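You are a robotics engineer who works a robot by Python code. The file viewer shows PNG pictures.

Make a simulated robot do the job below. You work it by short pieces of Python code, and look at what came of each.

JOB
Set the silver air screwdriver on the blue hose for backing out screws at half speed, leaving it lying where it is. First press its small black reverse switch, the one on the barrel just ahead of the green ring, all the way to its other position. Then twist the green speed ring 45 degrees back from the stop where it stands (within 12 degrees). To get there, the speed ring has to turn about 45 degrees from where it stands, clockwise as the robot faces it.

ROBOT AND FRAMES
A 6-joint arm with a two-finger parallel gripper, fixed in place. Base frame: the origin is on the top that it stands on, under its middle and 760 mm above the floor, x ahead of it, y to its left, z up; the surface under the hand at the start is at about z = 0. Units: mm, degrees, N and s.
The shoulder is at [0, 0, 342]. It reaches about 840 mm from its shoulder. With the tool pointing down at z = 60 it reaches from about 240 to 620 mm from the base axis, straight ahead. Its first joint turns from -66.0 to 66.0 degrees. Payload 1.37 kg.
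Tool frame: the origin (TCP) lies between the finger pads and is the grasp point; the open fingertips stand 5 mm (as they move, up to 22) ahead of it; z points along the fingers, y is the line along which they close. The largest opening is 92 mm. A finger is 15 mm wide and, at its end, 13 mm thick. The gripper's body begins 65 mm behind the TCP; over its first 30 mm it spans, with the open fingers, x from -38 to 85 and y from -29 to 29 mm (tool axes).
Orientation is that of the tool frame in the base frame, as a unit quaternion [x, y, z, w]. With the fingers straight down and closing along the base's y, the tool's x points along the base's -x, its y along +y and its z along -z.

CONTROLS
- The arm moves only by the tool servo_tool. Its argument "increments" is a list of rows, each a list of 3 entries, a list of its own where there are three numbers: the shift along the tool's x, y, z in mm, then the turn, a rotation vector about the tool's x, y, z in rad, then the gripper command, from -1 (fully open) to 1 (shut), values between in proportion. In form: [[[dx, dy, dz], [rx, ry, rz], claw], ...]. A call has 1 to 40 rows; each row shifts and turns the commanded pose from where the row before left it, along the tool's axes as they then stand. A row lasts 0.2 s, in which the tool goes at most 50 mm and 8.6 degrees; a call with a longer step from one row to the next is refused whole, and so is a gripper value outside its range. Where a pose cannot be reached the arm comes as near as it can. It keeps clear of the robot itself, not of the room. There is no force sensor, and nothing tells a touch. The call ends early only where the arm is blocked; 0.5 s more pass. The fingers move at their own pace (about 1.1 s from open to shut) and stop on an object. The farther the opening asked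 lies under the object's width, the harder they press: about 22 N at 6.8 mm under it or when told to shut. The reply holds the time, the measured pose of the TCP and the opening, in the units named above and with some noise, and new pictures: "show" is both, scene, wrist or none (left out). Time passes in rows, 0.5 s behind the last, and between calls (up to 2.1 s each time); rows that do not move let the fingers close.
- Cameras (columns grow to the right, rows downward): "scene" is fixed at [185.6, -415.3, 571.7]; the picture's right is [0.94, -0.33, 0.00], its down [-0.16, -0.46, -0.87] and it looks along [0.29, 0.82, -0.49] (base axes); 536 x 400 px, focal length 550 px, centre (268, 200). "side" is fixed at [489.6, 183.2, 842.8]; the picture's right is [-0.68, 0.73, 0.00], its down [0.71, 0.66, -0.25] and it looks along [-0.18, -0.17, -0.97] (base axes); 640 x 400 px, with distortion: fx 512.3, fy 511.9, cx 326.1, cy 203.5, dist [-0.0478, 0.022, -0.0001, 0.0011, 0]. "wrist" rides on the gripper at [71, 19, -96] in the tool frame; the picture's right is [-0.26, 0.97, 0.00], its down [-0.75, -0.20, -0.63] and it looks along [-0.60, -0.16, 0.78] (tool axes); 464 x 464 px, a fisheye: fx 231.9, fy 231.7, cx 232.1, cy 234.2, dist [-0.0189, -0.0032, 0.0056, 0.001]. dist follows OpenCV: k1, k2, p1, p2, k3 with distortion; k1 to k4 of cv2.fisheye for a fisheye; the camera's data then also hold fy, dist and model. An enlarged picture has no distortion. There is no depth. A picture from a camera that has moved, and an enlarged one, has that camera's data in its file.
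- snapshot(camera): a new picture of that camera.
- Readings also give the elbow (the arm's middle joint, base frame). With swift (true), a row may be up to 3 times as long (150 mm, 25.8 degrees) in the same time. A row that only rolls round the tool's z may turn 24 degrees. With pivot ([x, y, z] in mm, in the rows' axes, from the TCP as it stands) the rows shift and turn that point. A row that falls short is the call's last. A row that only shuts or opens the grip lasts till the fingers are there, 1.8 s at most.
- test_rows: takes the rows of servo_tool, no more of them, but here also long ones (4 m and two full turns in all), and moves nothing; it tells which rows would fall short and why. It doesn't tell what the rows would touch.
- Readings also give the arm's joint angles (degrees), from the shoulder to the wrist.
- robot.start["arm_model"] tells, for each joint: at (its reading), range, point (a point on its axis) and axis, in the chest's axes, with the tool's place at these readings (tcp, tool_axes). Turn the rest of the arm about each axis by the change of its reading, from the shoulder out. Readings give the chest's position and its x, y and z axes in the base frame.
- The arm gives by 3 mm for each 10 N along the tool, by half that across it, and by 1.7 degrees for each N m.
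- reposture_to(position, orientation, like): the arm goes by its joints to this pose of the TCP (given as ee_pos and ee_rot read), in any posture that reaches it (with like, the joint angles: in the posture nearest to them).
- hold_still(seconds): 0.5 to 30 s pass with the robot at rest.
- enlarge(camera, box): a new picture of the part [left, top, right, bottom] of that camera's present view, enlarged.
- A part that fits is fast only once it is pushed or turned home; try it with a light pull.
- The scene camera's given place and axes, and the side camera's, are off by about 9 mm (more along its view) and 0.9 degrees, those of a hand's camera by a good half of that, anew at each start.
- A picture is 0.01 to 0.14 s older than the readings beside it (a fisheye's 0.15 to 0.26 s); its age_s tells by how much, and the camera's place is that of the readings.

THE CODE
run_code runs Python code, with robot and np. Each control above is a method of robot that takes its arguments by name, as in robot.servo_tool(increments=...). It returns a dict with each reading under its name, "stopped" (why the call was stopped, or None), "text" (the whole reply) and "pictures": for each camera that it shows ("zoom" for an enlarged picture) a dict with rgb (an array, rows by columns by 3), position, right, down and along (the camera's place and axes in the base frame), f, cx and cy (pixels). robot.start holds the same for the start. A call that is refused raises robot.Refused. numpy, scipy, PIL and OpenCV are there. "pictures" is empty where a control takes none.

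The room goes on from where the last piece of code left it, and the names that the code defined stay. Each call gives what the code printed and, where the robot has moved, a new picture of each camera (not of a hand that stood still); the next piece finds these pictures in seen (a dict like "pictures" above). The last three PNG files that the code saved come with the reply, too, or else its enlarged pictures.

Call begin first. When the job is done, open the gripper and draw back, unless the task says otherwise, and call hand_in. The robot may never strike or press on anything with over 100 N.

Request:
begin()

```text
The code runs in /workdir/runs/start0.
time_s: 0.0
ee_pos: [436.5, 199.4, 329.2]
ee_rot: [-0.001, 1.0, 0.0, 0.0]
grip_width: 91.8
joint angles: [-24.6, 32.1, 0.0, 86.2, 0.0, 61.7, 24.6]
elbow: [195.5, 90.6, 632.1]
chest position: [-0.6, -0.4, 341.7]
chest axes: [[1.0, 0.0, 0.0], [0.0, 1.0, 0.0], [0.0, 0.0, 1.0]]
at 0 s; pictures: scene, wrist, side
```

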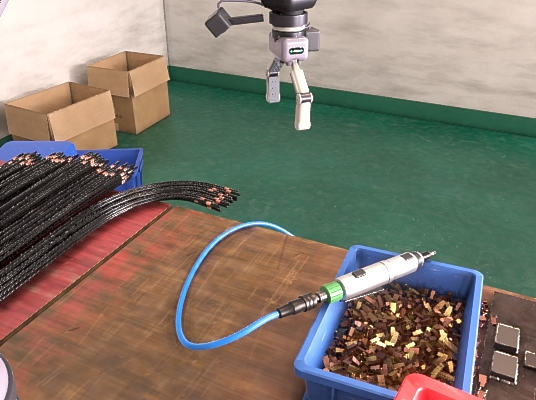

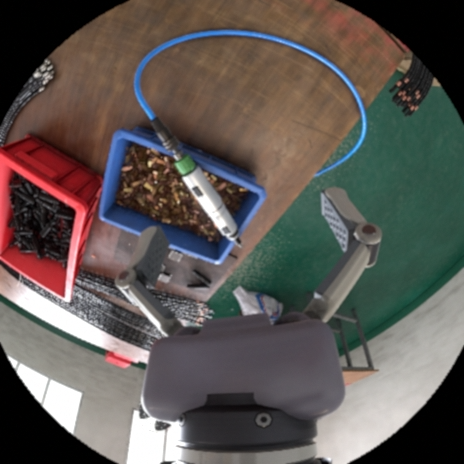

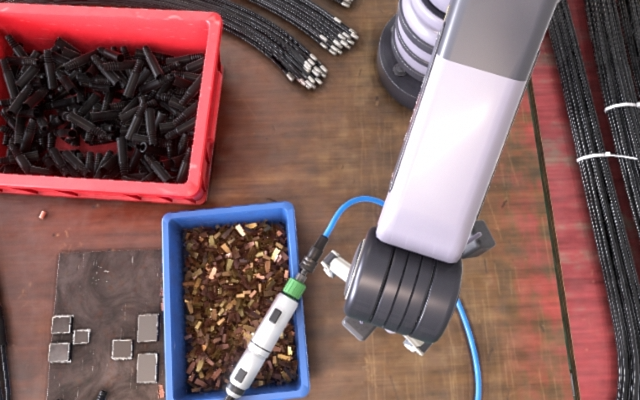

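```python
from PIL import Image
import cv2
print(robot.start.keys())
print(robot.start['arm_model'])
for k,v in robot.start['pictures'].items():
    print(k,{a:b for a,b in v.items() if a!='rgb'})
a=robot.enlarge(camera='scene',box=[270,230,450,340])
b=robot.enlarge(camera='side',box=[200,230,360,400])
c=robot.enlarge(camera='wrist',box=[130,110,270,260])
for r in (a,b,c):
    print(r['text'], {a:b for a,b in r['pictures']['zoom'].items() if a!='rgb'}, r['pictures']['zoom']['rgb'].shape)
```

```text
dict_keys(['stopped', 'text', 'time_s', 'ee_pos', 'ee_rot', 'grip_width', 'joint angles', 'elbow', 'chest position', 'chest axes', 'pictures', 'arm_model'])
{'at': [-24.62, 32.07, 0.0, 86.18, 0.0, 61.73, 24.61], 'range': [[-64.0, 64.0], [-84.0, 118.0], [0.0, 0.0], [2.0, 147.0], [-164.0, 164.0], [-115.0, 115.0], [-172.0, 172.0]], 'point': [[0.0, 0.0, -122.0], [0.0, 0.0, 0.0], [51.9, 23.8, 91.1], [196.5, 90.0, 287.5], [281.7, 129.1, 271.8], [435.1, 199.4, 181.1], [435.1, 199.4, 113.1]], 'axis': [[0.0, 0.0, -1.0], [-0.4166, 0.9091, 0.0], [0.0, 0.0, 0.0], [-0.4166, 0.9091, 0.0], [0.8008, 0.367, -0.4733], [-0.4167, 0.9091, 0.0], [0.0004, 0.0001, -1.0]], 'slides': [False, False, False, False, False, False, False], 'tcp': [435.2, 199.4, -12.9], 'tool_axes': [[-1.0, -0.0003, -0.0004], [-0.0003, 1.0, 0.0001], [0.0004, 0.0001, -1.0]]}
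scene {'position': array([ 185.6, -415.3,  571.7]), 'right': array([ 0.9446, -0.3282,  0.    ]), 'down': array([-0.1606, -0.4622, -0.8721]), 'along': array([ 0.2862,  0.8238, -0.4893]), 'f': 549.5, 'cx': 268.0, 'cy': 200.0, 'age_s': 0.099}
wrist {'position': array([363.8, 218.7, 424.7]), 'right': array([2.618e-01, 9.651e-01, 1.000e-04]), 'down': array([ 0.7541, -0.2047,  0.6241]), 'along': array([ 0.6023, -0.1634, -0.7814]), 'f': 231.9, 'cx': 232.1, 'cy': 234.2, 'fy': 231.7, 'dist': array([-0.0189, -0.0032,  0.0056,  0.001 ]), 'model': 'fisheye', 'age_s': 0.178}
side {'position': array([489.6, 183.2, 842.8]), 'right': array([-0.6831,  0.7303,  0.    ]), 'down': array([ 0.7067,  0.661 , -0.2525]), 'along': array([-0.1844, -0.1725, -0.9676]), 'f': 512.3, 'cx': 326.1, 'cy': 203.5, 'fy': 511.9, 'dist': array([-0.0478,  0.022 , -0.0001,  0.0011,  0.    ]), 'model': 'radial', 'age_s': 0.043}
2.98 times; it has an f, cx and cy of its own {'position': array([ 185.6, -415.3,  571.7]), 'right': array([ 0.9446, -0.3282,  0.    ]), 'down': array([-0.1606, -0.4622, -0.8721]), 'along': array([ 0.2862,  0.8238, -0.4893]), 'f': 1636.3, 'cx': -6.0, 'cy': -53.1, 'age_s': 0.099} (400, 536, 3)
2.31 times; it has an f, cx and cy of its own {'position': array([489.6, 183.2, 842.8]), 'right': array([-0.6831,  0.7303,  0.    ]), 'down': array([ 0.7067,  0.661 , -0.2525]), 'along': array([-0.1844, -0.1725, -0.9676]), 'f': 1181.0, 'cx': 427.7, 'cy': -61.2, 'age_s': 0.043} (397, 640, 3)
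2.59 times; it has an f, cx and cy of its own {'position': array([363.8, 218.7, 424.7]), 'right': array([2.618e-01, 9.651e-01, 1.000e-04]), 'down': array([ 0.7541, -0.2047,  0.6241]), 'along': array([ 0.6023, -0.1634, -0.7814]), 'f': 601.7, 'cx': 337.3, 'cy': 391.4, 'age_s': 0.178} (464, 464, 3)
at 0 s; pictures: 002_zoom.png, 003_zoom.png, 004_zoom.png
```

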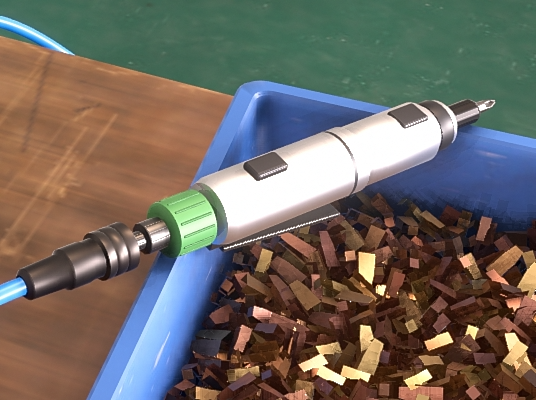

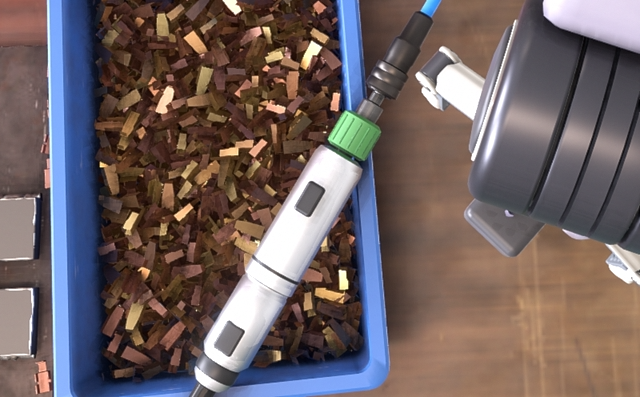

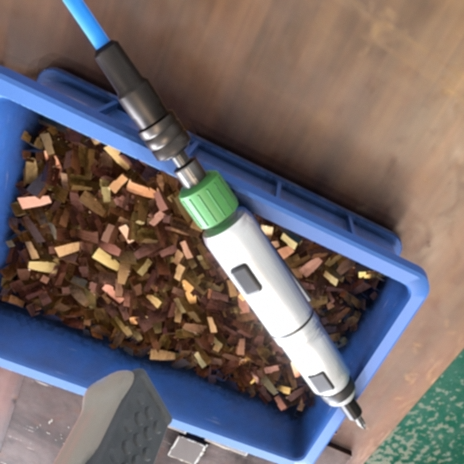

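```python
Z0={}
Z0['scene']=robot.enlarge(camera='scene',box=[305,255,395,322])['pictures']['zoom']
Z0['side']=robot.enlarge(camera='side',box=[235,262,342,329])['pictures']['zoom']
Z0['wrist']=robot.enlarge(camera='wrist',box=[155,135,225,205])['pictures']['zoom']
Z1={'scene':a['pictures']['zoom'],'side':b['pictures']['zoom'],'wrist':c['pictures']['zoom']}
for k,v in Z0.items(): print(k,v['f'],v['cx'],v['cy'],v['rgb'].shape)
```

```text
scene 3272.6 -220.4 -327.1 (400, 536, 3)
side 3006.2 542.0 -344.0 (397, 640, 3)
wrist 1316.4 496.8 630.5 (464, 464, 3)
at 0 s; pictures: 005_zoom.png, 006_zoom.png, 007_zoom.png
```

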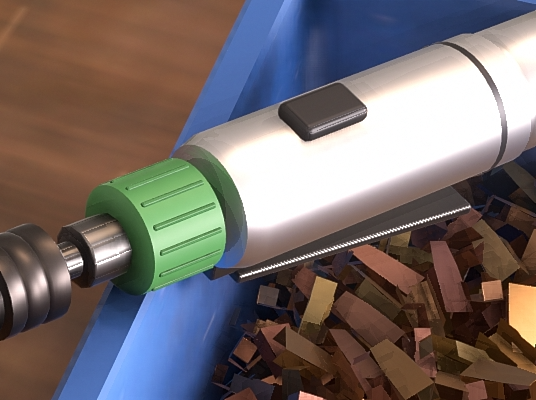

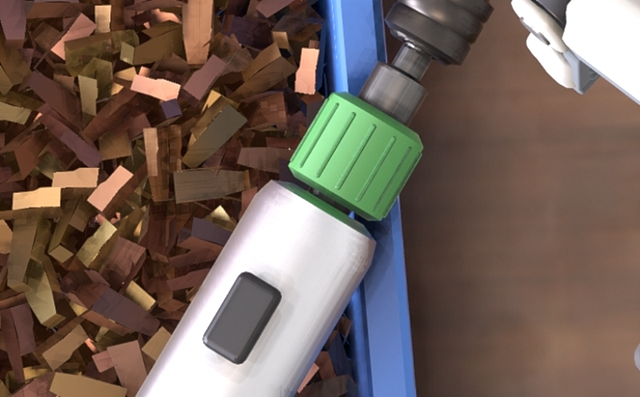

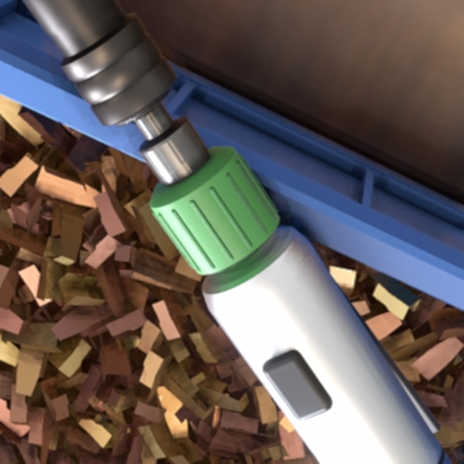

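```python
from scipy.spatial.transform import Rotation as Rot
np.set_printoptions(precision=2,suppress=True)
def ray(c,uv):
    d=np.array(c['right'])*(uv[0]-c['cx'])/c['f']+np.array(c['down'])*(uv[1]-c['cy'])/c['f']+np.array(c['along'])
    return np.array(c['position'],float),d/np.linalg.norm(d)
def tri(obs):
    A=np.zeros((3,3));B=np.zeros(3);rs=[ray(c,uv) for c,uv in obs]
    for o,d in rs:
        M=np.eye(3)-np.outer(d,d);A+=M;B+=M@o
    p=np.linalg.solve(A,B)
    return p,np.array([np.linalg.norm(np.cross(p-o,d)) for o,d in rs])
def proj(c,p):
    q=np.array(p)-c['position'];z=q@c['along']
    return np.stack([c['cx']+c['f']*(q@c['right'])/z,c['cy']+c['f']*(q@c['down'])/z],-1)
print('switch',tri([(Z0['scene'],(323,105)),(Z0['side'],(241,317)),(Z0['wrist'],(296,386))]))
print('ring',tri([(Z0['scene'],(157,226)),(Z0['side'],(356,156)),(Z0['wrist'],(215,210))]))
print('pad2',tri([(Z1['scene'],(408,113)),(Z1['side'],(229,337)),(Z1['wrist'],(320,382))]))
print('tip',tri([(Z1['scene'],(494,102)),(Z1['wrist'],(364,428))]))
print('hose start',tri([(Z1['scene'],(22,287)),(Z1['side'],(424,16)),(Z1['wrist'],(104,48))]))
print('groove',tri([(Z1['scene'],(338,163)),(Z1['side'],(275,272)),(Z1['wrist'],(295,322))]))
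```

```text
switch (array([511.82, 119.31, 111.99]), array([6.73, 9.69, 4.21]))
ring (array([466.48, 111.25,  94.57]), array([6.36, 9.27, 4.73]))
pad2 (array([600.9 , 139.61, 106.18]), array([6.7 , 9.75, 3.64]))
tip (array([659.5 , 158.94,  89.37]), array([1.42, 1.42]))
hose start (array([382.16,  91.8 ,  96.44]), array([7.35, 9.39, 5.55]))
groove (array([559.06, 132.84,  91.05]), array([5.97, 9.4 , 4.56]))
at 0 s; pictures: none, as the robot has not moved
```

```python
import pickle
CMD={'p':np.array(robot.start['ee_pos'],float),'R':Rot.from_quat(robot.start['ee_rot']),'g':-1.0}
LAST={'r':robot.start}
def pose(r): return np.array(r['ee_pos'],float),Rot.from_quat(r['ee_rot'])
def Rdown(yaw,roll=0,pitch=0):
    # yaw about z, roll about heading axis, pitch about lateral axis
    return Rot.from_euler('z',yaw,degrees=True)*Rot.from_euler('x',roll,degrees=True)*Rot.from_euler('y',pitch,degrees=True)*Rot.from_quat([0,1,0,0])
def rows_for(poses,p0,R0):
    rows=[]
    for p,R,g in poses:
        rows.append([R0.inv().apply(p-p0).tolist(),(R0.inv()*R).as_rotvec().tolist(),float(g)])
        p0,R0=p,R
    return rows
def line(p0,R0,p1,R1,g,step=25,astep=6):
    rv=(R0.inv()*R1).as_rotvec()
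    n=max(1,int(np.ceil(max(np.linalg.norm(p1-p0)/step,np.degrees(np.linalg.norm(rv))/astep))))
    return [(p0+(p1-p0)*(i/n),R0*Rot.from_rotvec(rv*i/n),g) for i in range(1,n+1)]
def run(poses,show='none'):
    for i in range(0,len(poses),40):
        ch=poses[i:i+40]
        r=robot.servo_tool(increments=rows_for(ch,CMD['p'],CMD['R']),show=show)
        CMD['p'],CMD['R'],CMD['g']=ch[-1]
        LAST['r']=r
        p,R=pose(r)
        print('t',r['time_s'],'pos',p,'err',p-CMD['p'],'rot err',np.degrees((R*CMD['R'].inv()).as_rotvec()),'w',r['grip_width'],'stopped',r['stopped'])
        if r['stopped']:
            print(r['text']); raise RuntimeError('stopped')
    return r
def go(p=None,R=None,g=None,step=25,astep=6,wait=0,show='none'):
    p=CMD['p'] if p is None else np.array(p,float);R=CMD['R'] if R is None else R;g=CMD['g'] if g is None else g
    ps=line(CMD['p'],CMD['R'],p,R,g,step,astep)
    return run(ps+[ps[-1]]*wait,show)
r=go([500,120,220],Rdown(13.6),wait=2)
print(r['text'])
s=robot.snapshot(camera='wrist'); print(s['text'], s.keys())
```

```text
t 1.8 pos [498.1 118.7 220. ] err [-1.9 -1.3  0. ] rot err [0.11 0.01 0.07] w 91.8 stopped None
time_s: 1.8
ee_pos: [498.1, 118.7, 220.0]
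ee_rot: [-0.119, 0.993, 0.001, 0.0]
grip_width: 91.8
joint angles: [-13.4, 45.6, 0.0, 84.3, 0.1, 50.1, -0.4]
elbow: [270.6, 64.2, 572.6]
joints allow a turn about the tool's z of: [170.0, -170.0]
chest position: [-0.6, -0.4, 341.7]
chest axes: [[1.0, 0.0, 0.0], [0.0, 1.0, 0.0], [0.0, 0.0, 1.0]]
taken dict_keys(['stopped', 'text', 'taken', 'pictures'])
at 2 s; pictures: scene, wrist, side
```

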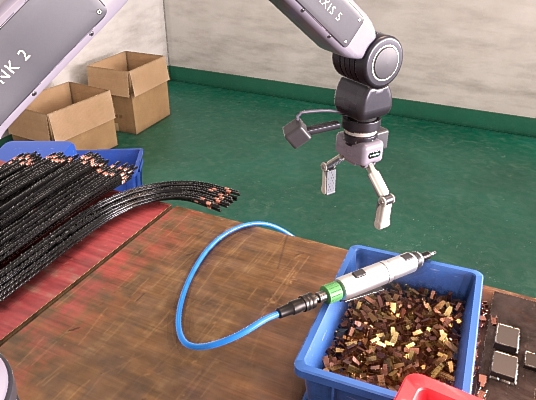

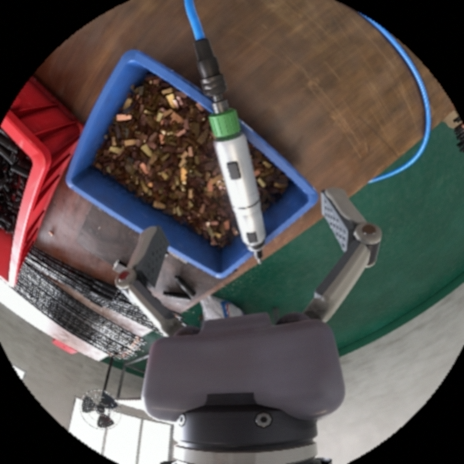

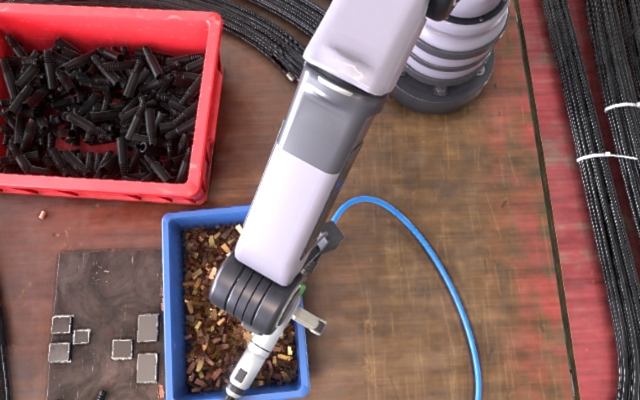

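```python
def meas(n=4):
    rs=[robot.hold_still(seconds=0.5) for _ in range(n)]
    P=np.array([x['ee_pos'] for x in rs]);Q=Rot.from_quat([x['ee_rot'] for x in rs])
    return P.mean(0),Q.mean(),P,rs
p,R,P,rs=meas(8);print(P,p,[x['ee_rot'] for x in rs],[x['joint angles'] for x in rs])
def fishproj(c,p):
    q=np.array(p,float)-c['position'];x,y,z=q@c['right'],q@c['down'],q@c['along']
    rr=np.hypot(x,y);th=np.arctan2(rr,z);k=c['dist'];td=th*(1+k[0]*th**2+k[1]*th**4+k[2]*th**6+k[3]*th**8)
    return np.stack([c['cx']+c['f']*td*x/rr,c['cy']+c['fy']*td*y/rr],-1)
VIEWS=[]
def view(target=(490,115,100),half=60,n=4,keep=True):
    p,R,P,rs=meas(n)
    w=robot.snapshot(camera='wrist')['pictures']['wrist']
    u,v=fishproj(w,target)
    z=robot.enlarge(camera='wrist',box=[int(max(0,u-half)),int(max(0,v-half)),int(min(464,u+half)),int(min(464,v+half))])['pictures']['zoom']
    d=dict(p=p,R=R,w=w,z=z,cmd=(CMD['p'].copy(),CMD['R']),j=np.mean([x['joint angles'] for x in rs],0))
    if keep: VIEWS.append(d)
    return d
d=view()
print({k:v for k,v in d['z'].items() if k!='rgb'})
print(d['R'].inv().apply(d['z']['position']-d['p']))
```

```text
[[497.9 118.7 220. ]
 [497.9 118.7 220.1]
 [497.9 118.7 220.1]
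 [497.9 118.7 220.1]
 [497.9 118.7 220.1]
 [497.9 118.7 220.1]
 [497.9 118.7 220.1]
 [497.9 118.7 220.1]] [497.9  118.7  220.09] [[-0.118, 0.993, 0.001, 0.0], [-0.118, 0.993, 0.001, 0.0], [-0.118, 0.993, 0.001, 0.0], [-0.118, 0.993, 0.001, 0.0], [-0.118, 0.993, 0.001, 0.0], [-0.118, 0.993, 0.001, 0.0], [-0.118, 0.993, 0.001, 0.0], [-0.118, 0.993, 0.001, 0.0]] [[-13.4, 45.6, 0.0, 84.3, 0.1, 50.1, -0.3], [-13.4, 45.6, 0.0, 84.3, 0.1, 50.1, -0.3], [-13.4, 45.6, 0.0, 84.3, 0.1, 50.1, -0.3], [-13.4, 45.6, 0.0, 84.3, 0.1, 50.1, -0.3], [-13.4, 45.6, 0.0, 84.3, 0.1, 50.1, -0.3], [-13.4, 45.6, 0.0, 84.3, 0.1, 50.1, -0.3], [-13.4, 45.6, 0.0, 84.3, 0.1, 50.1, -0.3], [-13.4, 45.6, 0.0, 84.3, 0.1, 50.1, -0.3]]
{'position': array([426.8, 120.6, 314.4]), 'right': array([0.03, 1.  , 0.  ]), 'down': array([ 0.78, -0.02,  0.62]), 'along': array([ 0.62, -0.02, -0.78]), 'f': 703.2, 'cx': 251.7, 'cy': 552.8, 'age_s': 0.177}
[ 68.65  18.7  -94.28]
at 8 s; pictures: scene, wrist, side, 024_zoom.png
```

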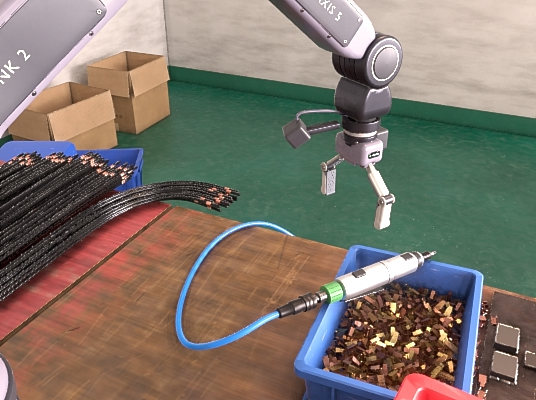

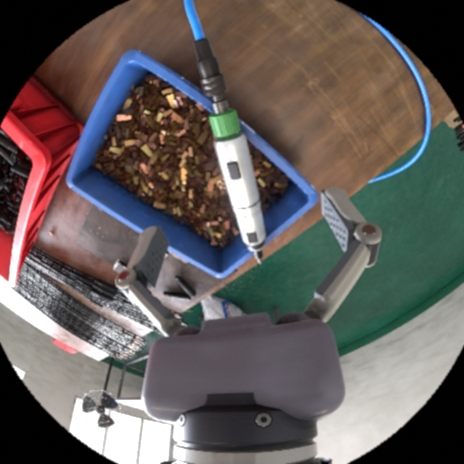

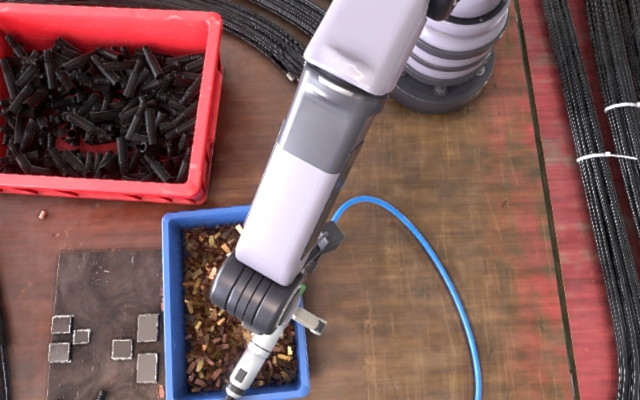

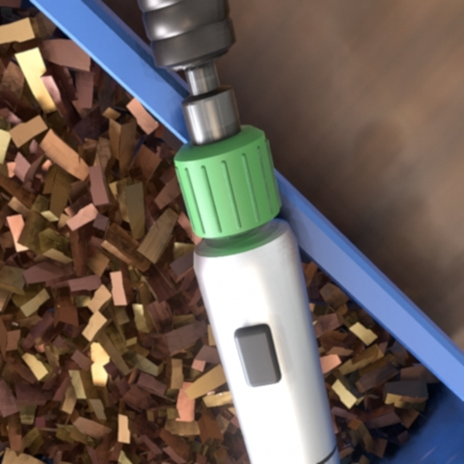

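```python
T=np.array([490,115,100.])
for (pp,RR) in [([500,120,220],Rdown(60)),([480,130,210],Rdown(85,0,-10)),([500,110,215],Rdown(-35)),([490,100,210],Rdown(-70,0,-10)),([490,60,210],Rdown(13.6,25,0)),([470,170,210],Rdown(13.6,-25,0))]:
    go(pp,RR,wait=2)
    d=view(n=1)
    print('cam',d['z']['position'],d['R'].inv().apply(d['z']['position']-d['p']))
im=np.vstack([np.hstack([v['z']['rgb'] for v in VIEWS[1:4]]),np.hstack([v['z']['rgb'] for v in VIEWS[4:7]])])
Image.fromarray(im).save('m.png')
```

```text
t 9.9 pos [497.1 120.2 219.9] err [-2.9  0.2 -0.1] rot err [0.04 0.16 0.  ] w 91.8 stopped None
cam [446.4  68.3 316.3] [ 70.42  18.03 -96.4 ]
t 11.9 pos [478.8 130.5 210.2] err [-1.2  0.5  0.2] rot err [-0.02 -0.13 -0.05] w 91.8 stopped None
cam [452.   46.1 291.6] [ 70.95  18.97 -95.29]
t 17.2 pos [497.2 110.5 215.1] err [-2.8  0.5  0.1] rot err [-0.11  0.03 -0.17] w 91.8 stopped None
cam [451.8 166.2 310.3] [ 69.36  19.17 -95.18]
t 19.7 pos [487.4 101.2 210.1] err [-2.6  1.2  0.1] rot err [-0.11 -0.16 -0.12] w 91.8 stopped None
cam [476.6 189.  292.4] [ 70.2   20.06 -96.35]
t 23.7 pos [488.8  59.3 209.1] err [-1.2 -0.7 -0.9] rot err [-0.01  0.08 -0.18] w 91.8 stopped None
cam [425.4  21.  305.4] [ 70.72  20.02 -96.78]
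t 26.5 pos [469.8 170.9 210.3] err [-0.2  0.9  0.3] rot err [ 0.02 -0.1  -0.29] w 91.8 stopped None
cam [386.3 210.4 288.6] [ 72.2   19.66 -95.33]
at 27 s; pictures: scene, wrist, side, m.png
```

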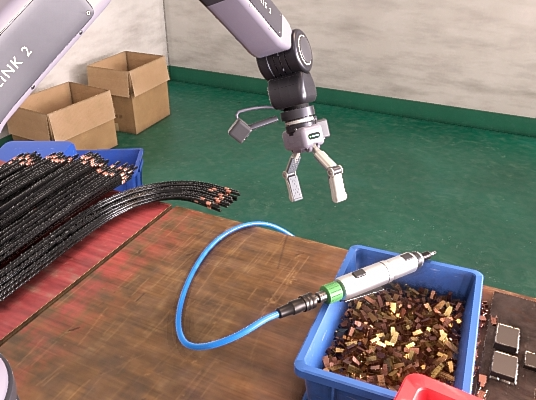

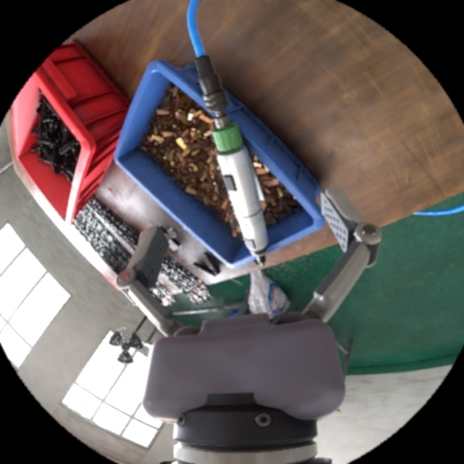

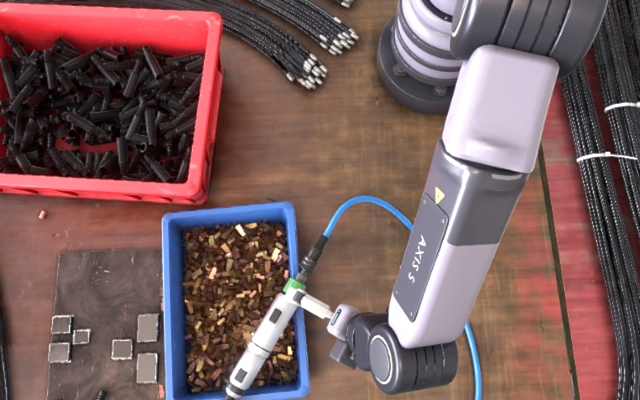

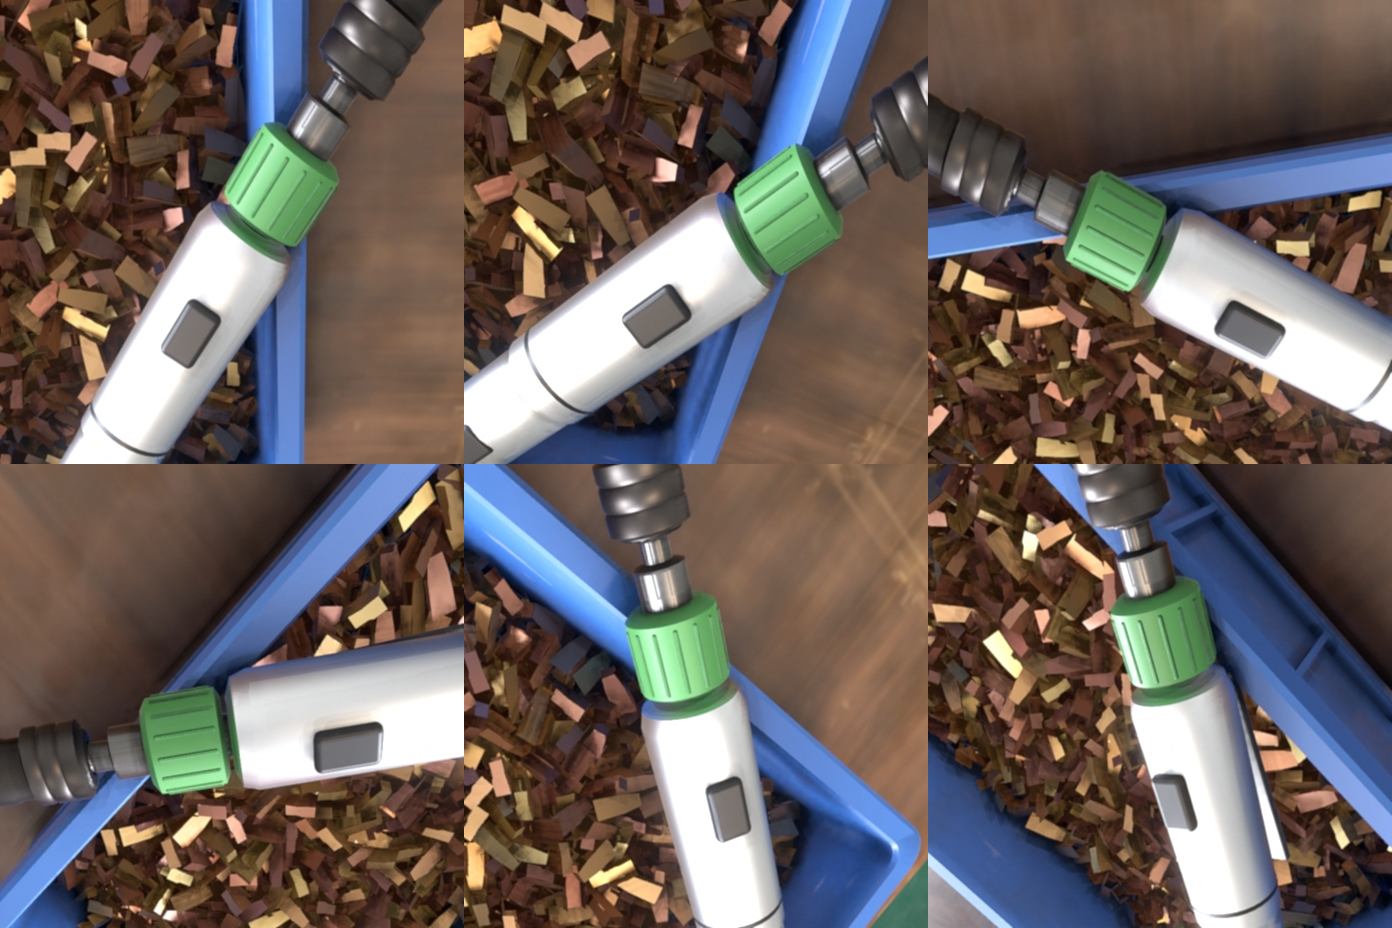

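```python
from scipy.optimize import least_squares
from scipy.sparse import lil_matrix
sift=cv2.SIFT_create(contrastThreshold=0.015)
def camR(c):
    M=np.stack([c['right'],c['down'],c['along']],1);return Rot.from_matrix(M)
def feats(v):
    if 'f' in v: return v['f']
    z=v['z'];g=cv2.cvtColor(np.ascontiguousarray(z['rgb']),cv2.COLOR_RGB2GRAY)
    hsv=cv2.cvtColor(np.ascontiguousarray(z['rgb']),cv2.COLOR_RGB2HSV)
    kp,de=sift.detectAndCompute(g,None)
    uv=np.array([k.pt for k in kp])+0.5
    de=np.sqrt(de/de.sum(1,keepdims=True))
    d=np.c_[(uv[:,0]-z['cx'])/z['f'],(uv[:,1]-z['cy'])/z['f'],np.ones(len(uv))];d/=np.linalg.norm(d,axis=1,keepdims=True)
    v['f']=(uv,de,d);return v['f']
def matchviews(VS):
    M=[]
    bf=cv2.BFMatcher()
    for i in range(len(VS)):
        for j in range(i+1,len(VS)):
            a,b=feats(VS[i]),feats(VS[j])
            m=[x for x,y in bf.knnMatch(a[1],b[1],k=2) if x.distance<0.75*y.distance]
            if len(m)<8: continue
            ia=np.array([x.queryIdx for x in m]);ib=np.array([x.trainIdx for x in m])
            da=camR(VS[i]['z']).apply(a[2][ia]);db=camR(VS[j]['z']).apply(b[2][ib])
            t=VS[j]['z']['position']-VS[i]['z']['position']
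            n=np.cross(da,db);n/=np.linalg.norm(n,axis=1,keepdims=True)
            e=n@t
            ok=np.abs(e-np.median(e))<4
            print(i,j,len(m),ok.sum(),round(np.median(e),1),end=' | ')
            for x,y in zip(ia[ok],ib[ok]): M.append((i,x,j,y))
    return M
M=matchviews(VIEWS)
def tracks(M):
    par={}
    def f(x):
        par.setdefault(x,x)
        while par[x]!=x: x=par[x]
        return x
    for i,x,j,y in M: par[f((i,x))]=f((j,y))
    G={}
    for k in list(par): G.setdefault(f(k),[]).append(k)
    return [g for g in G.values() if len(set(a for a,b in g))==len(g)]
TR=tracks(M);print(len(TR),np.bincount([len(t) for t in TR]))
```

```text
0 1 121 111 -4.4 | 0 2 38 22 -6.3 | 0 3 147 134 -4.7 | 0 4 54 46 -7.6 | 0 5 38 25 0.4 | 0 6 42 33 2.4 | 1 2 201 188 -1.8 | 1 3 33 27 -8.0 | 1 4 15 7 -9.0 | 1 5 117 107 2.1 | 1 6 19 1 2.5 | 2 3 17 4 -4.6 | 2 5 196 185 -0.1 | 2 6 20 4 -3.1 | 3 4 166 162 -2.9 | 3 5 20 13 -2.6 | 3 6 57 38 3.3 | 4 5 15 1 -5.5 | 4 6 49 34 -1.1 | 5 6 21 11 2.7 | 669 [  0   0 496 128  29   9   7]
at 27 s; pictures: none, as the robot has not moved
```

```python
def BA(VS,TR,sp=0.7,sr=0.12,src='cam',nfev=60):
    nv=len(VS)
    vi=np.array([a for t in TR for a,b in t]);pi=np.array([k for k,t in enumerate(TR) for _ in t])
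    D=np.array([VS[a]['f'][2][b] for t in TR for a,b in t])
    if src=='cam':
        C0=np.array([v['z']['position'] for v in VS]);R0=Rot.concatenate([camR(v['z']) for v in VS])
    elif src=='ee':
        C0=np.array([v['p']+v['R'].apply(CT) for v in VS]);R0=Rot.concatenate([v['R']*CR for v in VS])
    elif src=='cmd':
        C0=np.array([v['cmd'][0]+v['cmd'][1].apply(CT) for v in VS]);R0=Rot.concatenate([v['cmd'][1]*CR for v in VS])
    X0=np.array([tri([(VS[a]['z'],VS[a]['f'][0][b]) for a,b in t])[0] for t in TR])
    def cams(x):
        h=x[:6];e=x[6:6+6*nv].reshape(nv,6)
        return C0+R0.apply(h[:3])+e[:,:3], Rot.from_rotvec(np.radians(e[:,3:]))*R0*Rot.from_rotvec(np.radians(h[3:]))
    def rep(x):
        C,R=cams(x);X=x[6+6*nv:].reshape(-1,3)
        q=R[vi].inv().apply(X[pi]-C[vi])
        return (q[:,:2]/q[:,2:]-D[:,:2]/D[:,2:])*700
    def res(x):
        r=rep(x)/0.6
        n=np.linalg.norm(r,axis=1,keepdims=True)+1e-9
        r=r*np.sqrt(np.log1p(n**2/2)*2)/n
        e=x[6:6+6*nv].reshape(nv,6)
        return np.r_[r.ravel(),x[:3]/5,x[3:6]/0.6,(e/np.array([sp]*3+[sr]*3)).ravel()]
    x=np.r_[np.zeros(6+6*nv),X0.ravel()]
    # own LM with sparse numeric jacobian
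    import scipy.sparse as sps, scipy.sparse.linalg as spl
    no=len(vi);nc=6+6*nv
    lam=1e-3
    for it in range(nfev):
        r0=rep(x);n2=(r0**2).sum(1)/0.36
        sc=max(2,400*0.6**it)
        w=np.sqrt(1/(1+n2/sc))/0.6
        rows=[];cols=[];vals=[]
        ar=np.arange(no)
        def add(dx,colidx):
            J=(rep(x+dx)-r0)/1e-4*w[:,None]
            for k in (0,1): rows.append(2*ar+k);cols.append(colidx);vals.append(J[:,k])
        for k in range(6):
            dx=np.zeros_like(x);dx[k]=1e-4;add(dx,np.full(no,k))
            dx=np.zeros_like(x);dx[6+k:nc:6]=1e-4;add(dx,6+6*vi+k)
        for k in range(3):
            dx=np.zeros_like(x);dx[nc+k::3]=1e-4;add(dx,nc+3*pi+k)
        J=sps.csr_matrix((np.concatenate(vals),(np.concatenate(rows),np.concatenate(cols))),shape=(2*no,len(x)))
        pw=np.r_[[1/5]*3,[1/.6]*3,np.tile([1/sp]*3+[1/sr]*3,nv),np.full(len(x)-nc,1/100)]**2
        xp=np.r_[np.zeros(nc),X0.ravel()]
        H=(J.T@J+sps.diags(pw)).tocsc();gq=J.T@(r0*w[:,None]).ravel()+pw*(x-xp)
        x=x-spl.spsolve(H,gq)
    cov=spl.splu(H).solve(np.eye(len(x))[:,:6])[:6]
    r=np.linalg.norm(rep(x),axis=1)
    print(src,'med rep',np.median(r),'inl',(r<2).mean(),'hand-eye',x[:6],'sd',np.sqrt(np.diag(cov)))
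    print(x[6:nc].reshape(nv,6))
    C,R=cams(x)
    return x[:6],C,R,x[nc:].reshape(-1,3)
CT=np.array([71,19,-96.]);CR=Rot.concatenate([v['R'].inv()*camR(v['z']) for v in VIEWS]).mean()
print(CR.as_matrix().T)
out={s:BA(VIEWS,TR,src=s,nfev=25) for s in ('cam','ee','cmd')}
```

```text
[[-0.26  0.97  0.  ]
 [-0.75 -0.2  -0.62]
 [-0.6  -0.16  0.78]]
cam med rep 0.27121260117881546 inl 0.9385687143761875 hand-eye [-4.1   1.57  1.28  0.03  0.04 -0.88] sd [0.43 1.37 2.65 0.08 0.14 0.15]
[[-1.48  0.19  0.62 -0.03 -0.12  0.09]
 [ 0.27  0.49 -1.29 -0.17  0.09  0.02]
 [ 0.22 -0.4   0.76 -0.06  0.06 -0.02]
 [-0.27  0.26  0.33  0.07  0.01 -0.08]
 [ 0.55 -0.69 -0.03  0.01  0.12 -0.07]
 [ 0.01  0.01 -0.97  0.02 -0.06 -0.06]
 [ 0.63  0.12  0.66  0.08 -0.09  0.15]]
ee med rep 0.2697179423973801 inl 0.9392020265991133 hand-eye [-3.46  0.09  4.32  0.06 -0.02 -0.84] sd [0.43 1.36 2.63 0.08 0.14 0.15]
[[-0.04  0.2  -0.8  -0.05  0.    0.07]
 [ 0.86  0.57 -0.69 -0.03  0.05 -0.01]
 [ 0.02 -0.51  0.4  -0.12  0.04  0.06]
 [-0.04 -0.5  -0.11  0.01  0.02 -0.03]
 [ 0.42 -0.17  0.6   0.06  0.08 -0.11]
 [-0.44  0.34  0.03  0.04 -0.14 -0.09]
 [-0.81  0.05  0.64  0.04 -0.06  0.1 ]]
cmd med rep 0.2648441433483793 inl 0.9392020265991133 hand-eye [-4.33  2.78 -0.42  0.04  0.08 -0.81] sd [0.43 1.37 2.64 0.08 0.14 0.15]
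[[-0.4  -0.96 -0.72 -0.03 -0.01  0.18]
 [-0.23  0.48 -0.66 -0.05  0.16  0.03]
 [-0.02 -0.07  0.49 -0.04 -0.04 -0.03]
 [-0.16 -0.01  0.11 -0.05  0.08 -0.04]
 [ 0.43  0.14  0.45  0.05  0.01  0.06]
 [-0.11  0.12 -0.25  0.01 -0.05 -0.15]
 [ 0.36  0.3   0.62  0.05 -0.12  0.  ]]
at 27 s; pictures: none, as the robot has not moved
```

```python
def trytest(p,R):
    rows=rows_for([(np.array(p,float),R,CMD['g'])],CMD['p'],CMD['R'])
    return robot.test_rows(increments=rows)['text']
tg=[([485,200,170],Rdown(-76.4,0,-45)),([480,215,135],Rdown(-76.4,0,-65)),([500,50,190],Rdown(103.6,0,-45))]
for p_,R_ in tg:
    print(R_.apply([0,0,1]),p_+R_.apply(CT));print(trytest(p_,R_))
```

```text
[ 0.17 -0.69 -0.71] [475.7  319.24 187.68]
every row is in reach
[ 0.21 -0.88 -0.42] [470.95 333.2  111.22]
every row is in reach
[-0.17  0.69 -0.71] [509.3  -69.24 207.68]
every row is in reach
at 27 s; pictures: scene, wrist, side
```

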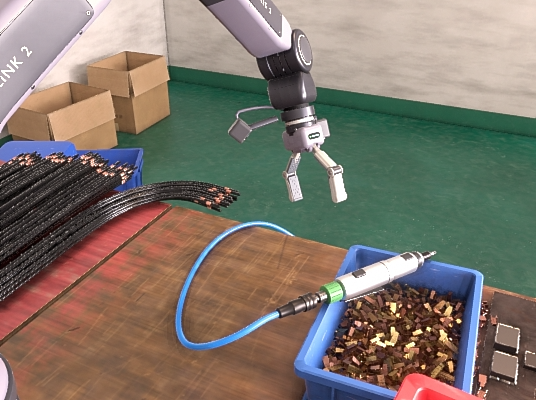

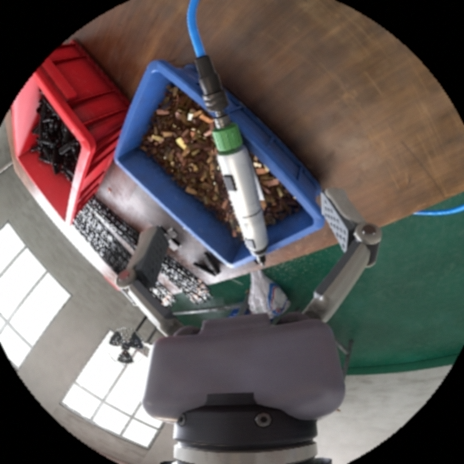

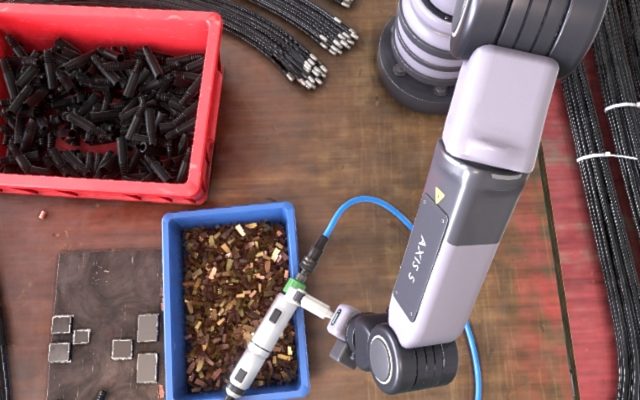

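```python
go([485,170,215],Rdown(-76.4,0,-45),wait=0)
go([490,150,165],Rdown(-76.4,0,-52),wait=2)
d=view(n=1)
z1=robot.enlarge(camera='wrist',box=[*(fishproj(d['w'],[512,119,110])-30).astype(int).tolist(),*(fishproj(d['w'],[512,119,110])+30).astype(int).tolist()])['pictures']['zoom']
d['z2']=z1
```

```text
t 30.8 pos [484.2 170.5 215.3] err [-0.8  0.5  0.3] rot err [-0.24  0.04 -0.26] w 91.8 stopped None
t 31.9 pos [489.2 149.6 164.3] err [-0.8 -0.4 -0.7] rot err [-0.04  0.08 -0.09] w 91.8 stopped None
at 32 s; pictures: scene, wrist, side, 059_zoom.png, 060_zoom.png
```

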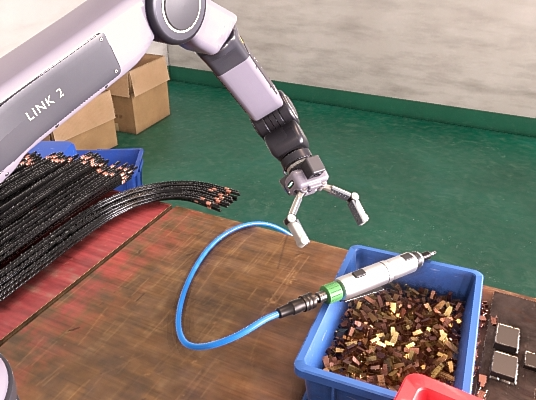

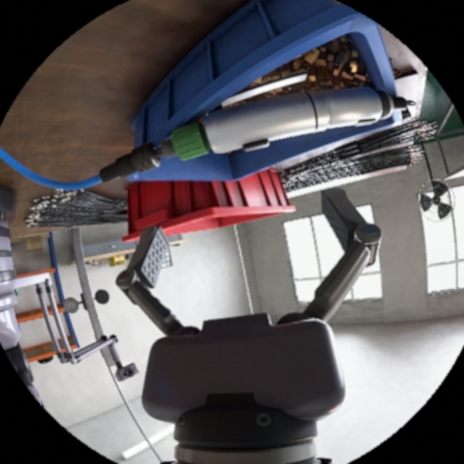

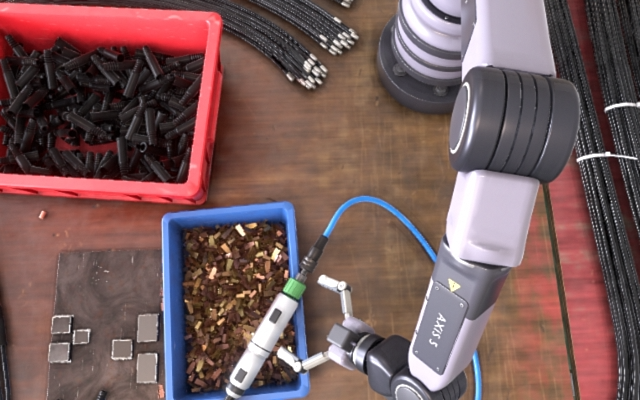

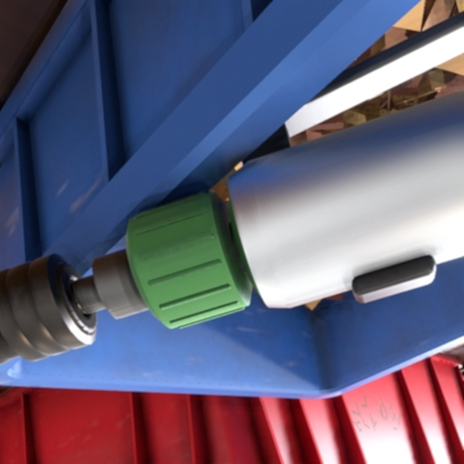

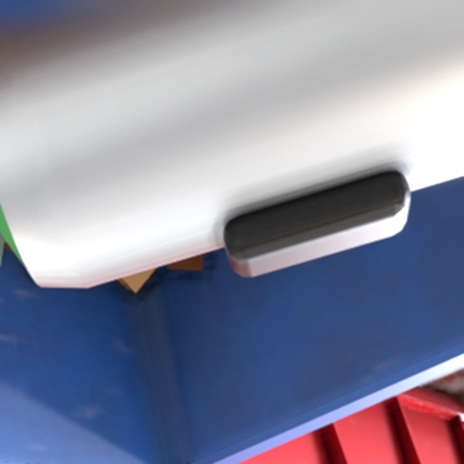

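```python
HE,Cs,Rs,X=out['cmd']
def setcam(z,C,R):
    Mx=R.as_matrix();c=dict(z);c.update(position=C,right=Mx[:,0],down=Mx[:,1],along=Mx[:,2]);return c
def corr(z,cmd,he=None):
    he=HE if he is None else he
    R0=cmd[1]*CR;return setcam(z,cmd[0]+cmd[1].apply(CT)+R0.apply(he[:3]),R0*Rot.from_rotvec(np.radians(he[3:])))
for i,v in enumerate(VIEWS):
    v['c']=setcam(v['z'],Cs[i],Rs[i]) if i<7 else corr(v['z'],v['cmd'])
sw=[(258,355),(191,333),(193,316),(322,328),(348,284),(266,345),(243,338),(395,286)]
print(tri([(v['c'],u) for v,u in zip(VIEWS[:7],sw)]))
print(tri([(v['c'],u) for v,u in zip(VIEWS,sw)]))
def greenmask(rgb):
    h=cv2.cvtColor(np.ascontiguousarray(rgb),cv2.COLOR_RGB2HSV)
    m=((h[...,0]>40)&(h[...,0]<80)&(h[...,1]>60)&(h[...,2]>35)).astype(np.uint8)
    m=cv2.morphologyEx(m,cv2.MORPH_OPEN,np.ones((3,3)))
    return m
ims=[]
for v in VIEWS:
    cpt=proj(v['c'],[487,114,100]).astype(int)
    Mx=np.array([[1.6,0,240-1.6*cpt[0]],[0,1.6,240-1.6*cpt[1]]],float)
    im=cv2.warpAffine(np.ascontiguousarray(v['z']['rgb']),Mx,(480,480),flags=cv2.INTER_CUBIC);ims.append(im)
    v['crop']=dict(v['c'],rgb=im,f=v['c']['f']*1.6,cx=(v['c']['cx']-0.5)*1.6+Mx[0,2]+0.5,cy=(v['c']['cy']-0.5)*1.6+Mx[1,2]+0.5)
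Image.fromarray(np.vstack([np.hstack(ims[:4]),np.hstack(ims[4:])])).save('m.png')
```

```text
(array([515.81, 115.38, 110.3 ]), array([0.3 , 0.17, 0.33, 0.65, 0.72, 0.41, 0.93]))
(array([515.88, 115.39, 110.39]), array([0.4 , 0.25, 0.35, 0.66, 0.64, 0.47, 0.93, 0.71]))
at 32 s; pictures: m.png
```

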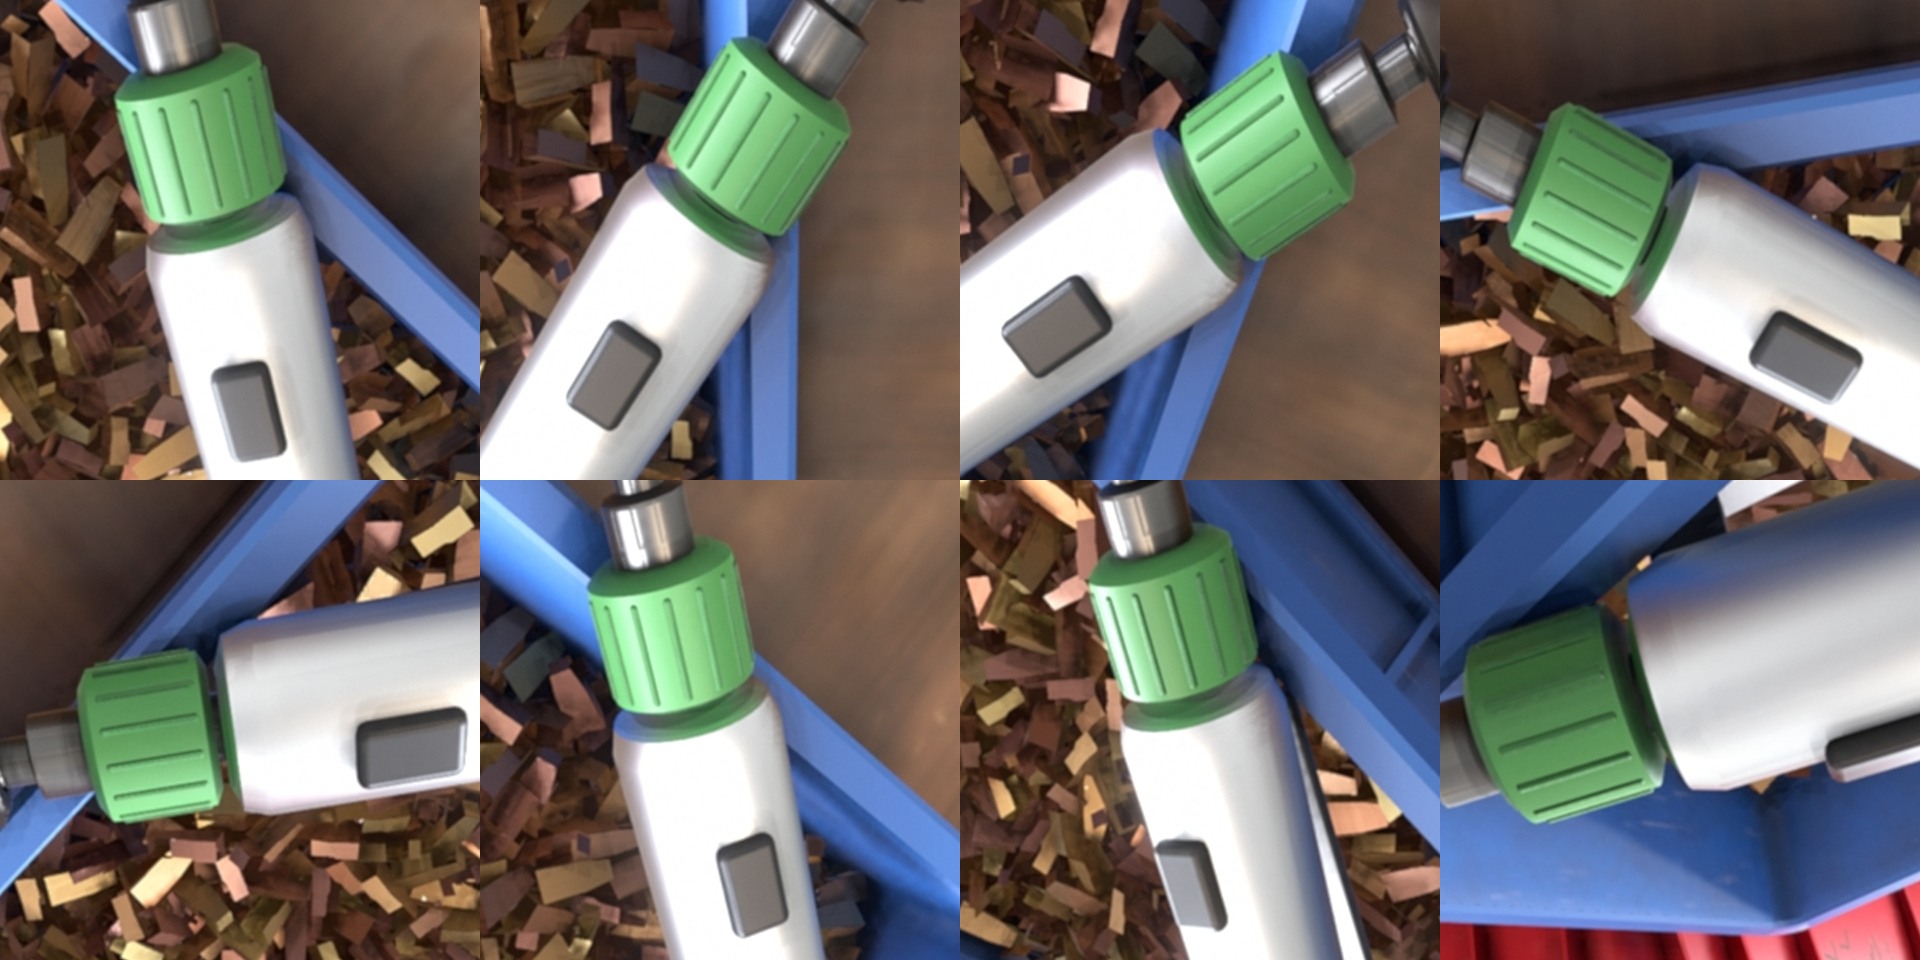

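```python
from scipy.ndimage import map_coordinates, gaussian_filter1d
def samp(c,P):
    uv=proj(c,P)-0.5
    return np.stack([map_coordinates(c['rgb'][...,k].astype(float),[uv[...,1],uv[...,0]],order=1,cval=np.nan) for k in range(3)],-1)
def frame(yaw,pit):
    R=Rot.from_euler('z',yaw,degrees=True)*Rot.from_euler('y',pit,degrees=True);return R.as_matrix().T
O=np.array([470,106,93.]);ax,lat,up=frame(13.6,1)
def strip(c,O,ax,s=np.arange(-45,110,0.25),t=np.arange(-28,28,0.25)):
    v=c['position']-O;v-=ax*(v@ax);v/=np.linalg.norm(v);n=np.cross(v,ax)
    P=O+s[None,:,None]*ax+t[:,None,None]*n
    return samp(c,P),P,s,t
obs=[]
for i,v in enumerate(VIEWS):
    im,P,s,t=strip(v['c'],O,ax,np.arange(-4,4.1,1),np.arange(-22,22,0.1))
    gn=(im[...,1]-np.maximum(im[...,0],im[...,2]))/(im.sum(-1)/3+20)
    for k in range(len(s)):
        idx=np.where(gn[:,k]>0.06)[0]
        if len(idx)>50:
            for j in (idx[0],idx[-1]): obs.append((v['c']['position'],P[j,k]))
def rd(o,q,O,ax):
    n=np.cross(q-o,ax);n/=np.linalg.norm(n,axis=-1,keepdims=True);return np.abs(((o-O)*n).sum(-1))
oo=np.array([a for a,b in obs]);qq=np.array([b for a,b in obs])
f=least_squares(lambda x:rd(oo,qq,O+x[0]*lat+x[1]*up,ax)-x[2],[0,0,15],loss='soft_l1',f_scale=0.3)
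print(f.x,np.std(f.fun));O=O+f.x[0]*lat+f.x[1]*up;print(O)
def showstrips(cs,O,ax,name='m.png',ncol=2,s=np.arange(-45,110,0.2)):
    ims=[]
    for c in cs:
        im,P,s,t=strip(c,O,ax,s,np.arange(-25,25,0.2));im=np.nan_to_num(im).astype(np.uint8).copy()
        for k in np.arange(-40,110,10):
            x=int((k-s[0])/0.2);cv2.line(im,(x,0),(x,14 if k else 250),(255,255,0),1)
        for k in (-18,0,18):
            y=int((k+25)/0.2)
            im[y,::4]=(255,0,0)
        ims.append(im)
    while len(ims)%ncol: ims.append(0*ims[0])
    Image.fromarray(np.vstack([np.hstack(ims[i:i+ncol]) for i in range(0,len(ims),ncol)])).save(name)
showstrips([v['c'] for v in VIEWS],O,ax)
```

```text
[ 0.88  1.49 13.41] 0.305541292954127
[469.82 106.87  94.49]
at 32 s; pictures: m.png
```

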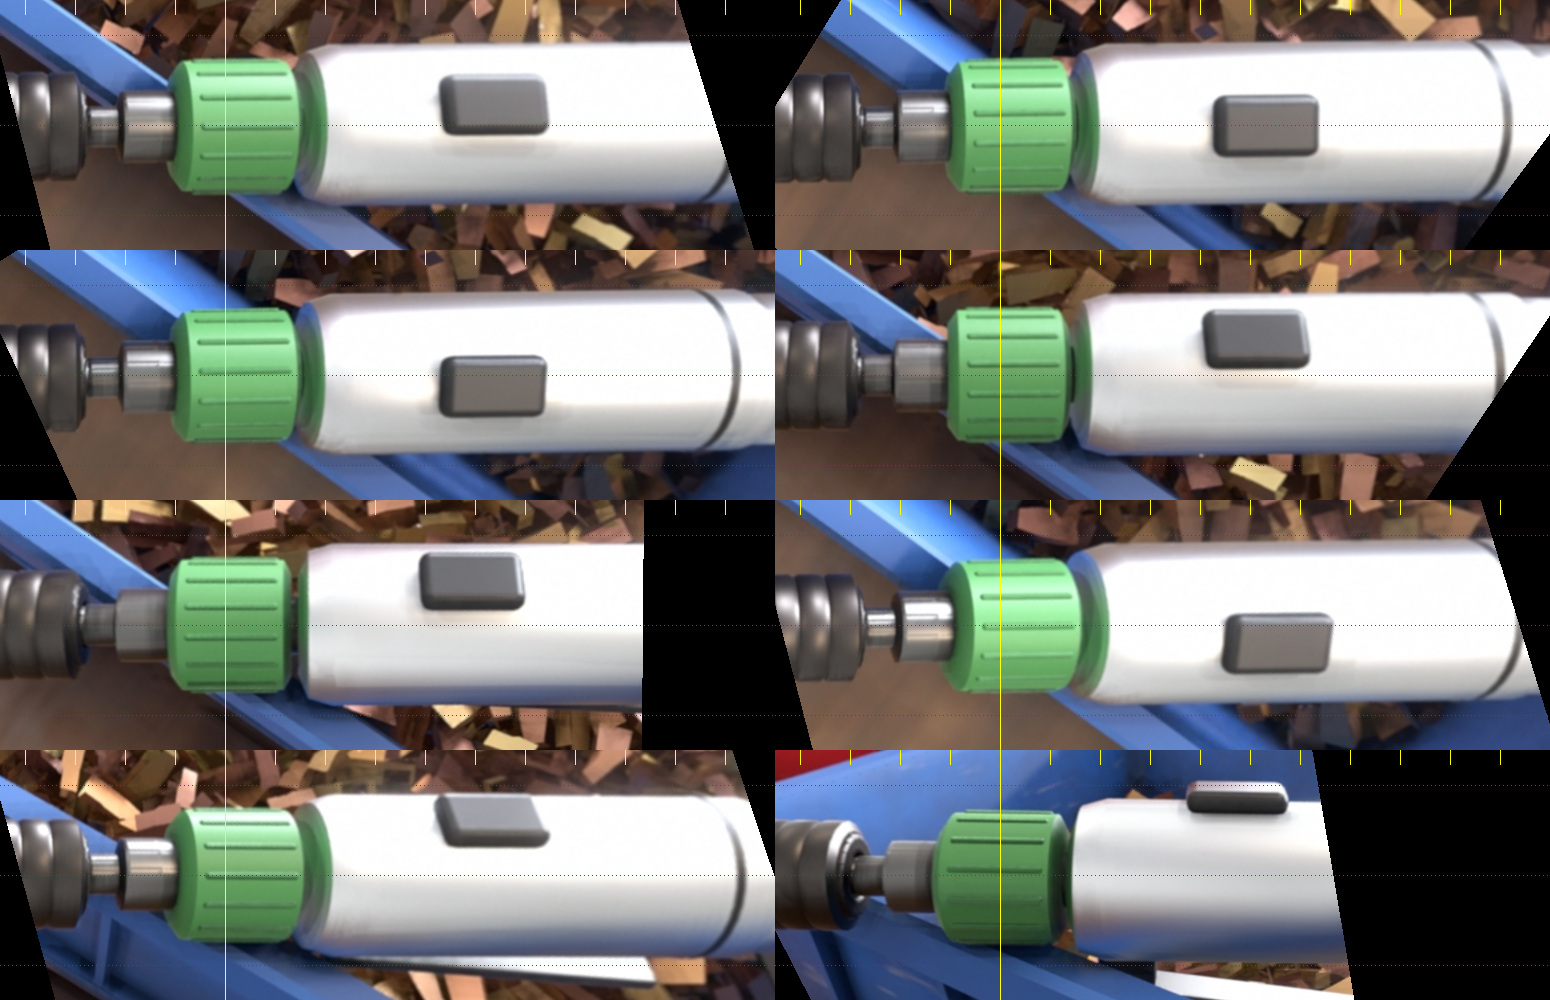

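```python
go([490,150,215],Rdown(-76.4,0,-45))
go([510,115,200],Rdown(13.4),wait=2)
d=view(n=1,target=(500,112,100),half=75)
fo=robot.enlarge(camera='wrist',box=[100,150,400,330])['pictures']['zoom']
so=robot.enlarge(camera='scene',box=[300,150,440,310])['pictures']['zoom']
CAL=[dict(cmd=d['cmd'],g=-1,w=fo,s=so,width=LAST['r']['grip_width'])]
go(g=1,wait=7)
fc=robot.enlarge(camera='wrist',box=[190,150,310,270])['pictures']['zoom']
sc=robot.enlarge(camera='scene',box=[320,190,420,265])['pictures']['zoom']
CAL.append(dict(cmd=d['cmd'],g=1,w=fc,s=sc,width=LAST['r']['grip_width']))
Image.fromarray(fo['rgb']).resize((928,928)).save('a.png');Image.fromarray(fc['rgb']).resize((928,928)).save('b.png');Image.fromarray(sc['rgb']).save('c.png')
```

```text
t 33.1 pos [487.8 150.4 215.8] err [-2.2  0.4  0.8] rot err [-0.14  0.07 -0.01] w 91.8 stopped None
t 37.0 pos [507.9 115.4 199.2] err [-2.1  0.4 -0.8] rot err [ 0.   -0.   -0.19] w 91.8 stopped None
t 40.5 pos [508.  115.6 199.3] err [-2.   0.6 -0.7] rot err [-0.13  0.1  -0.19] w 0.0 stopped None
at 41 s; pictures: scene, wrist, side, a.png, b.png, c.png
```

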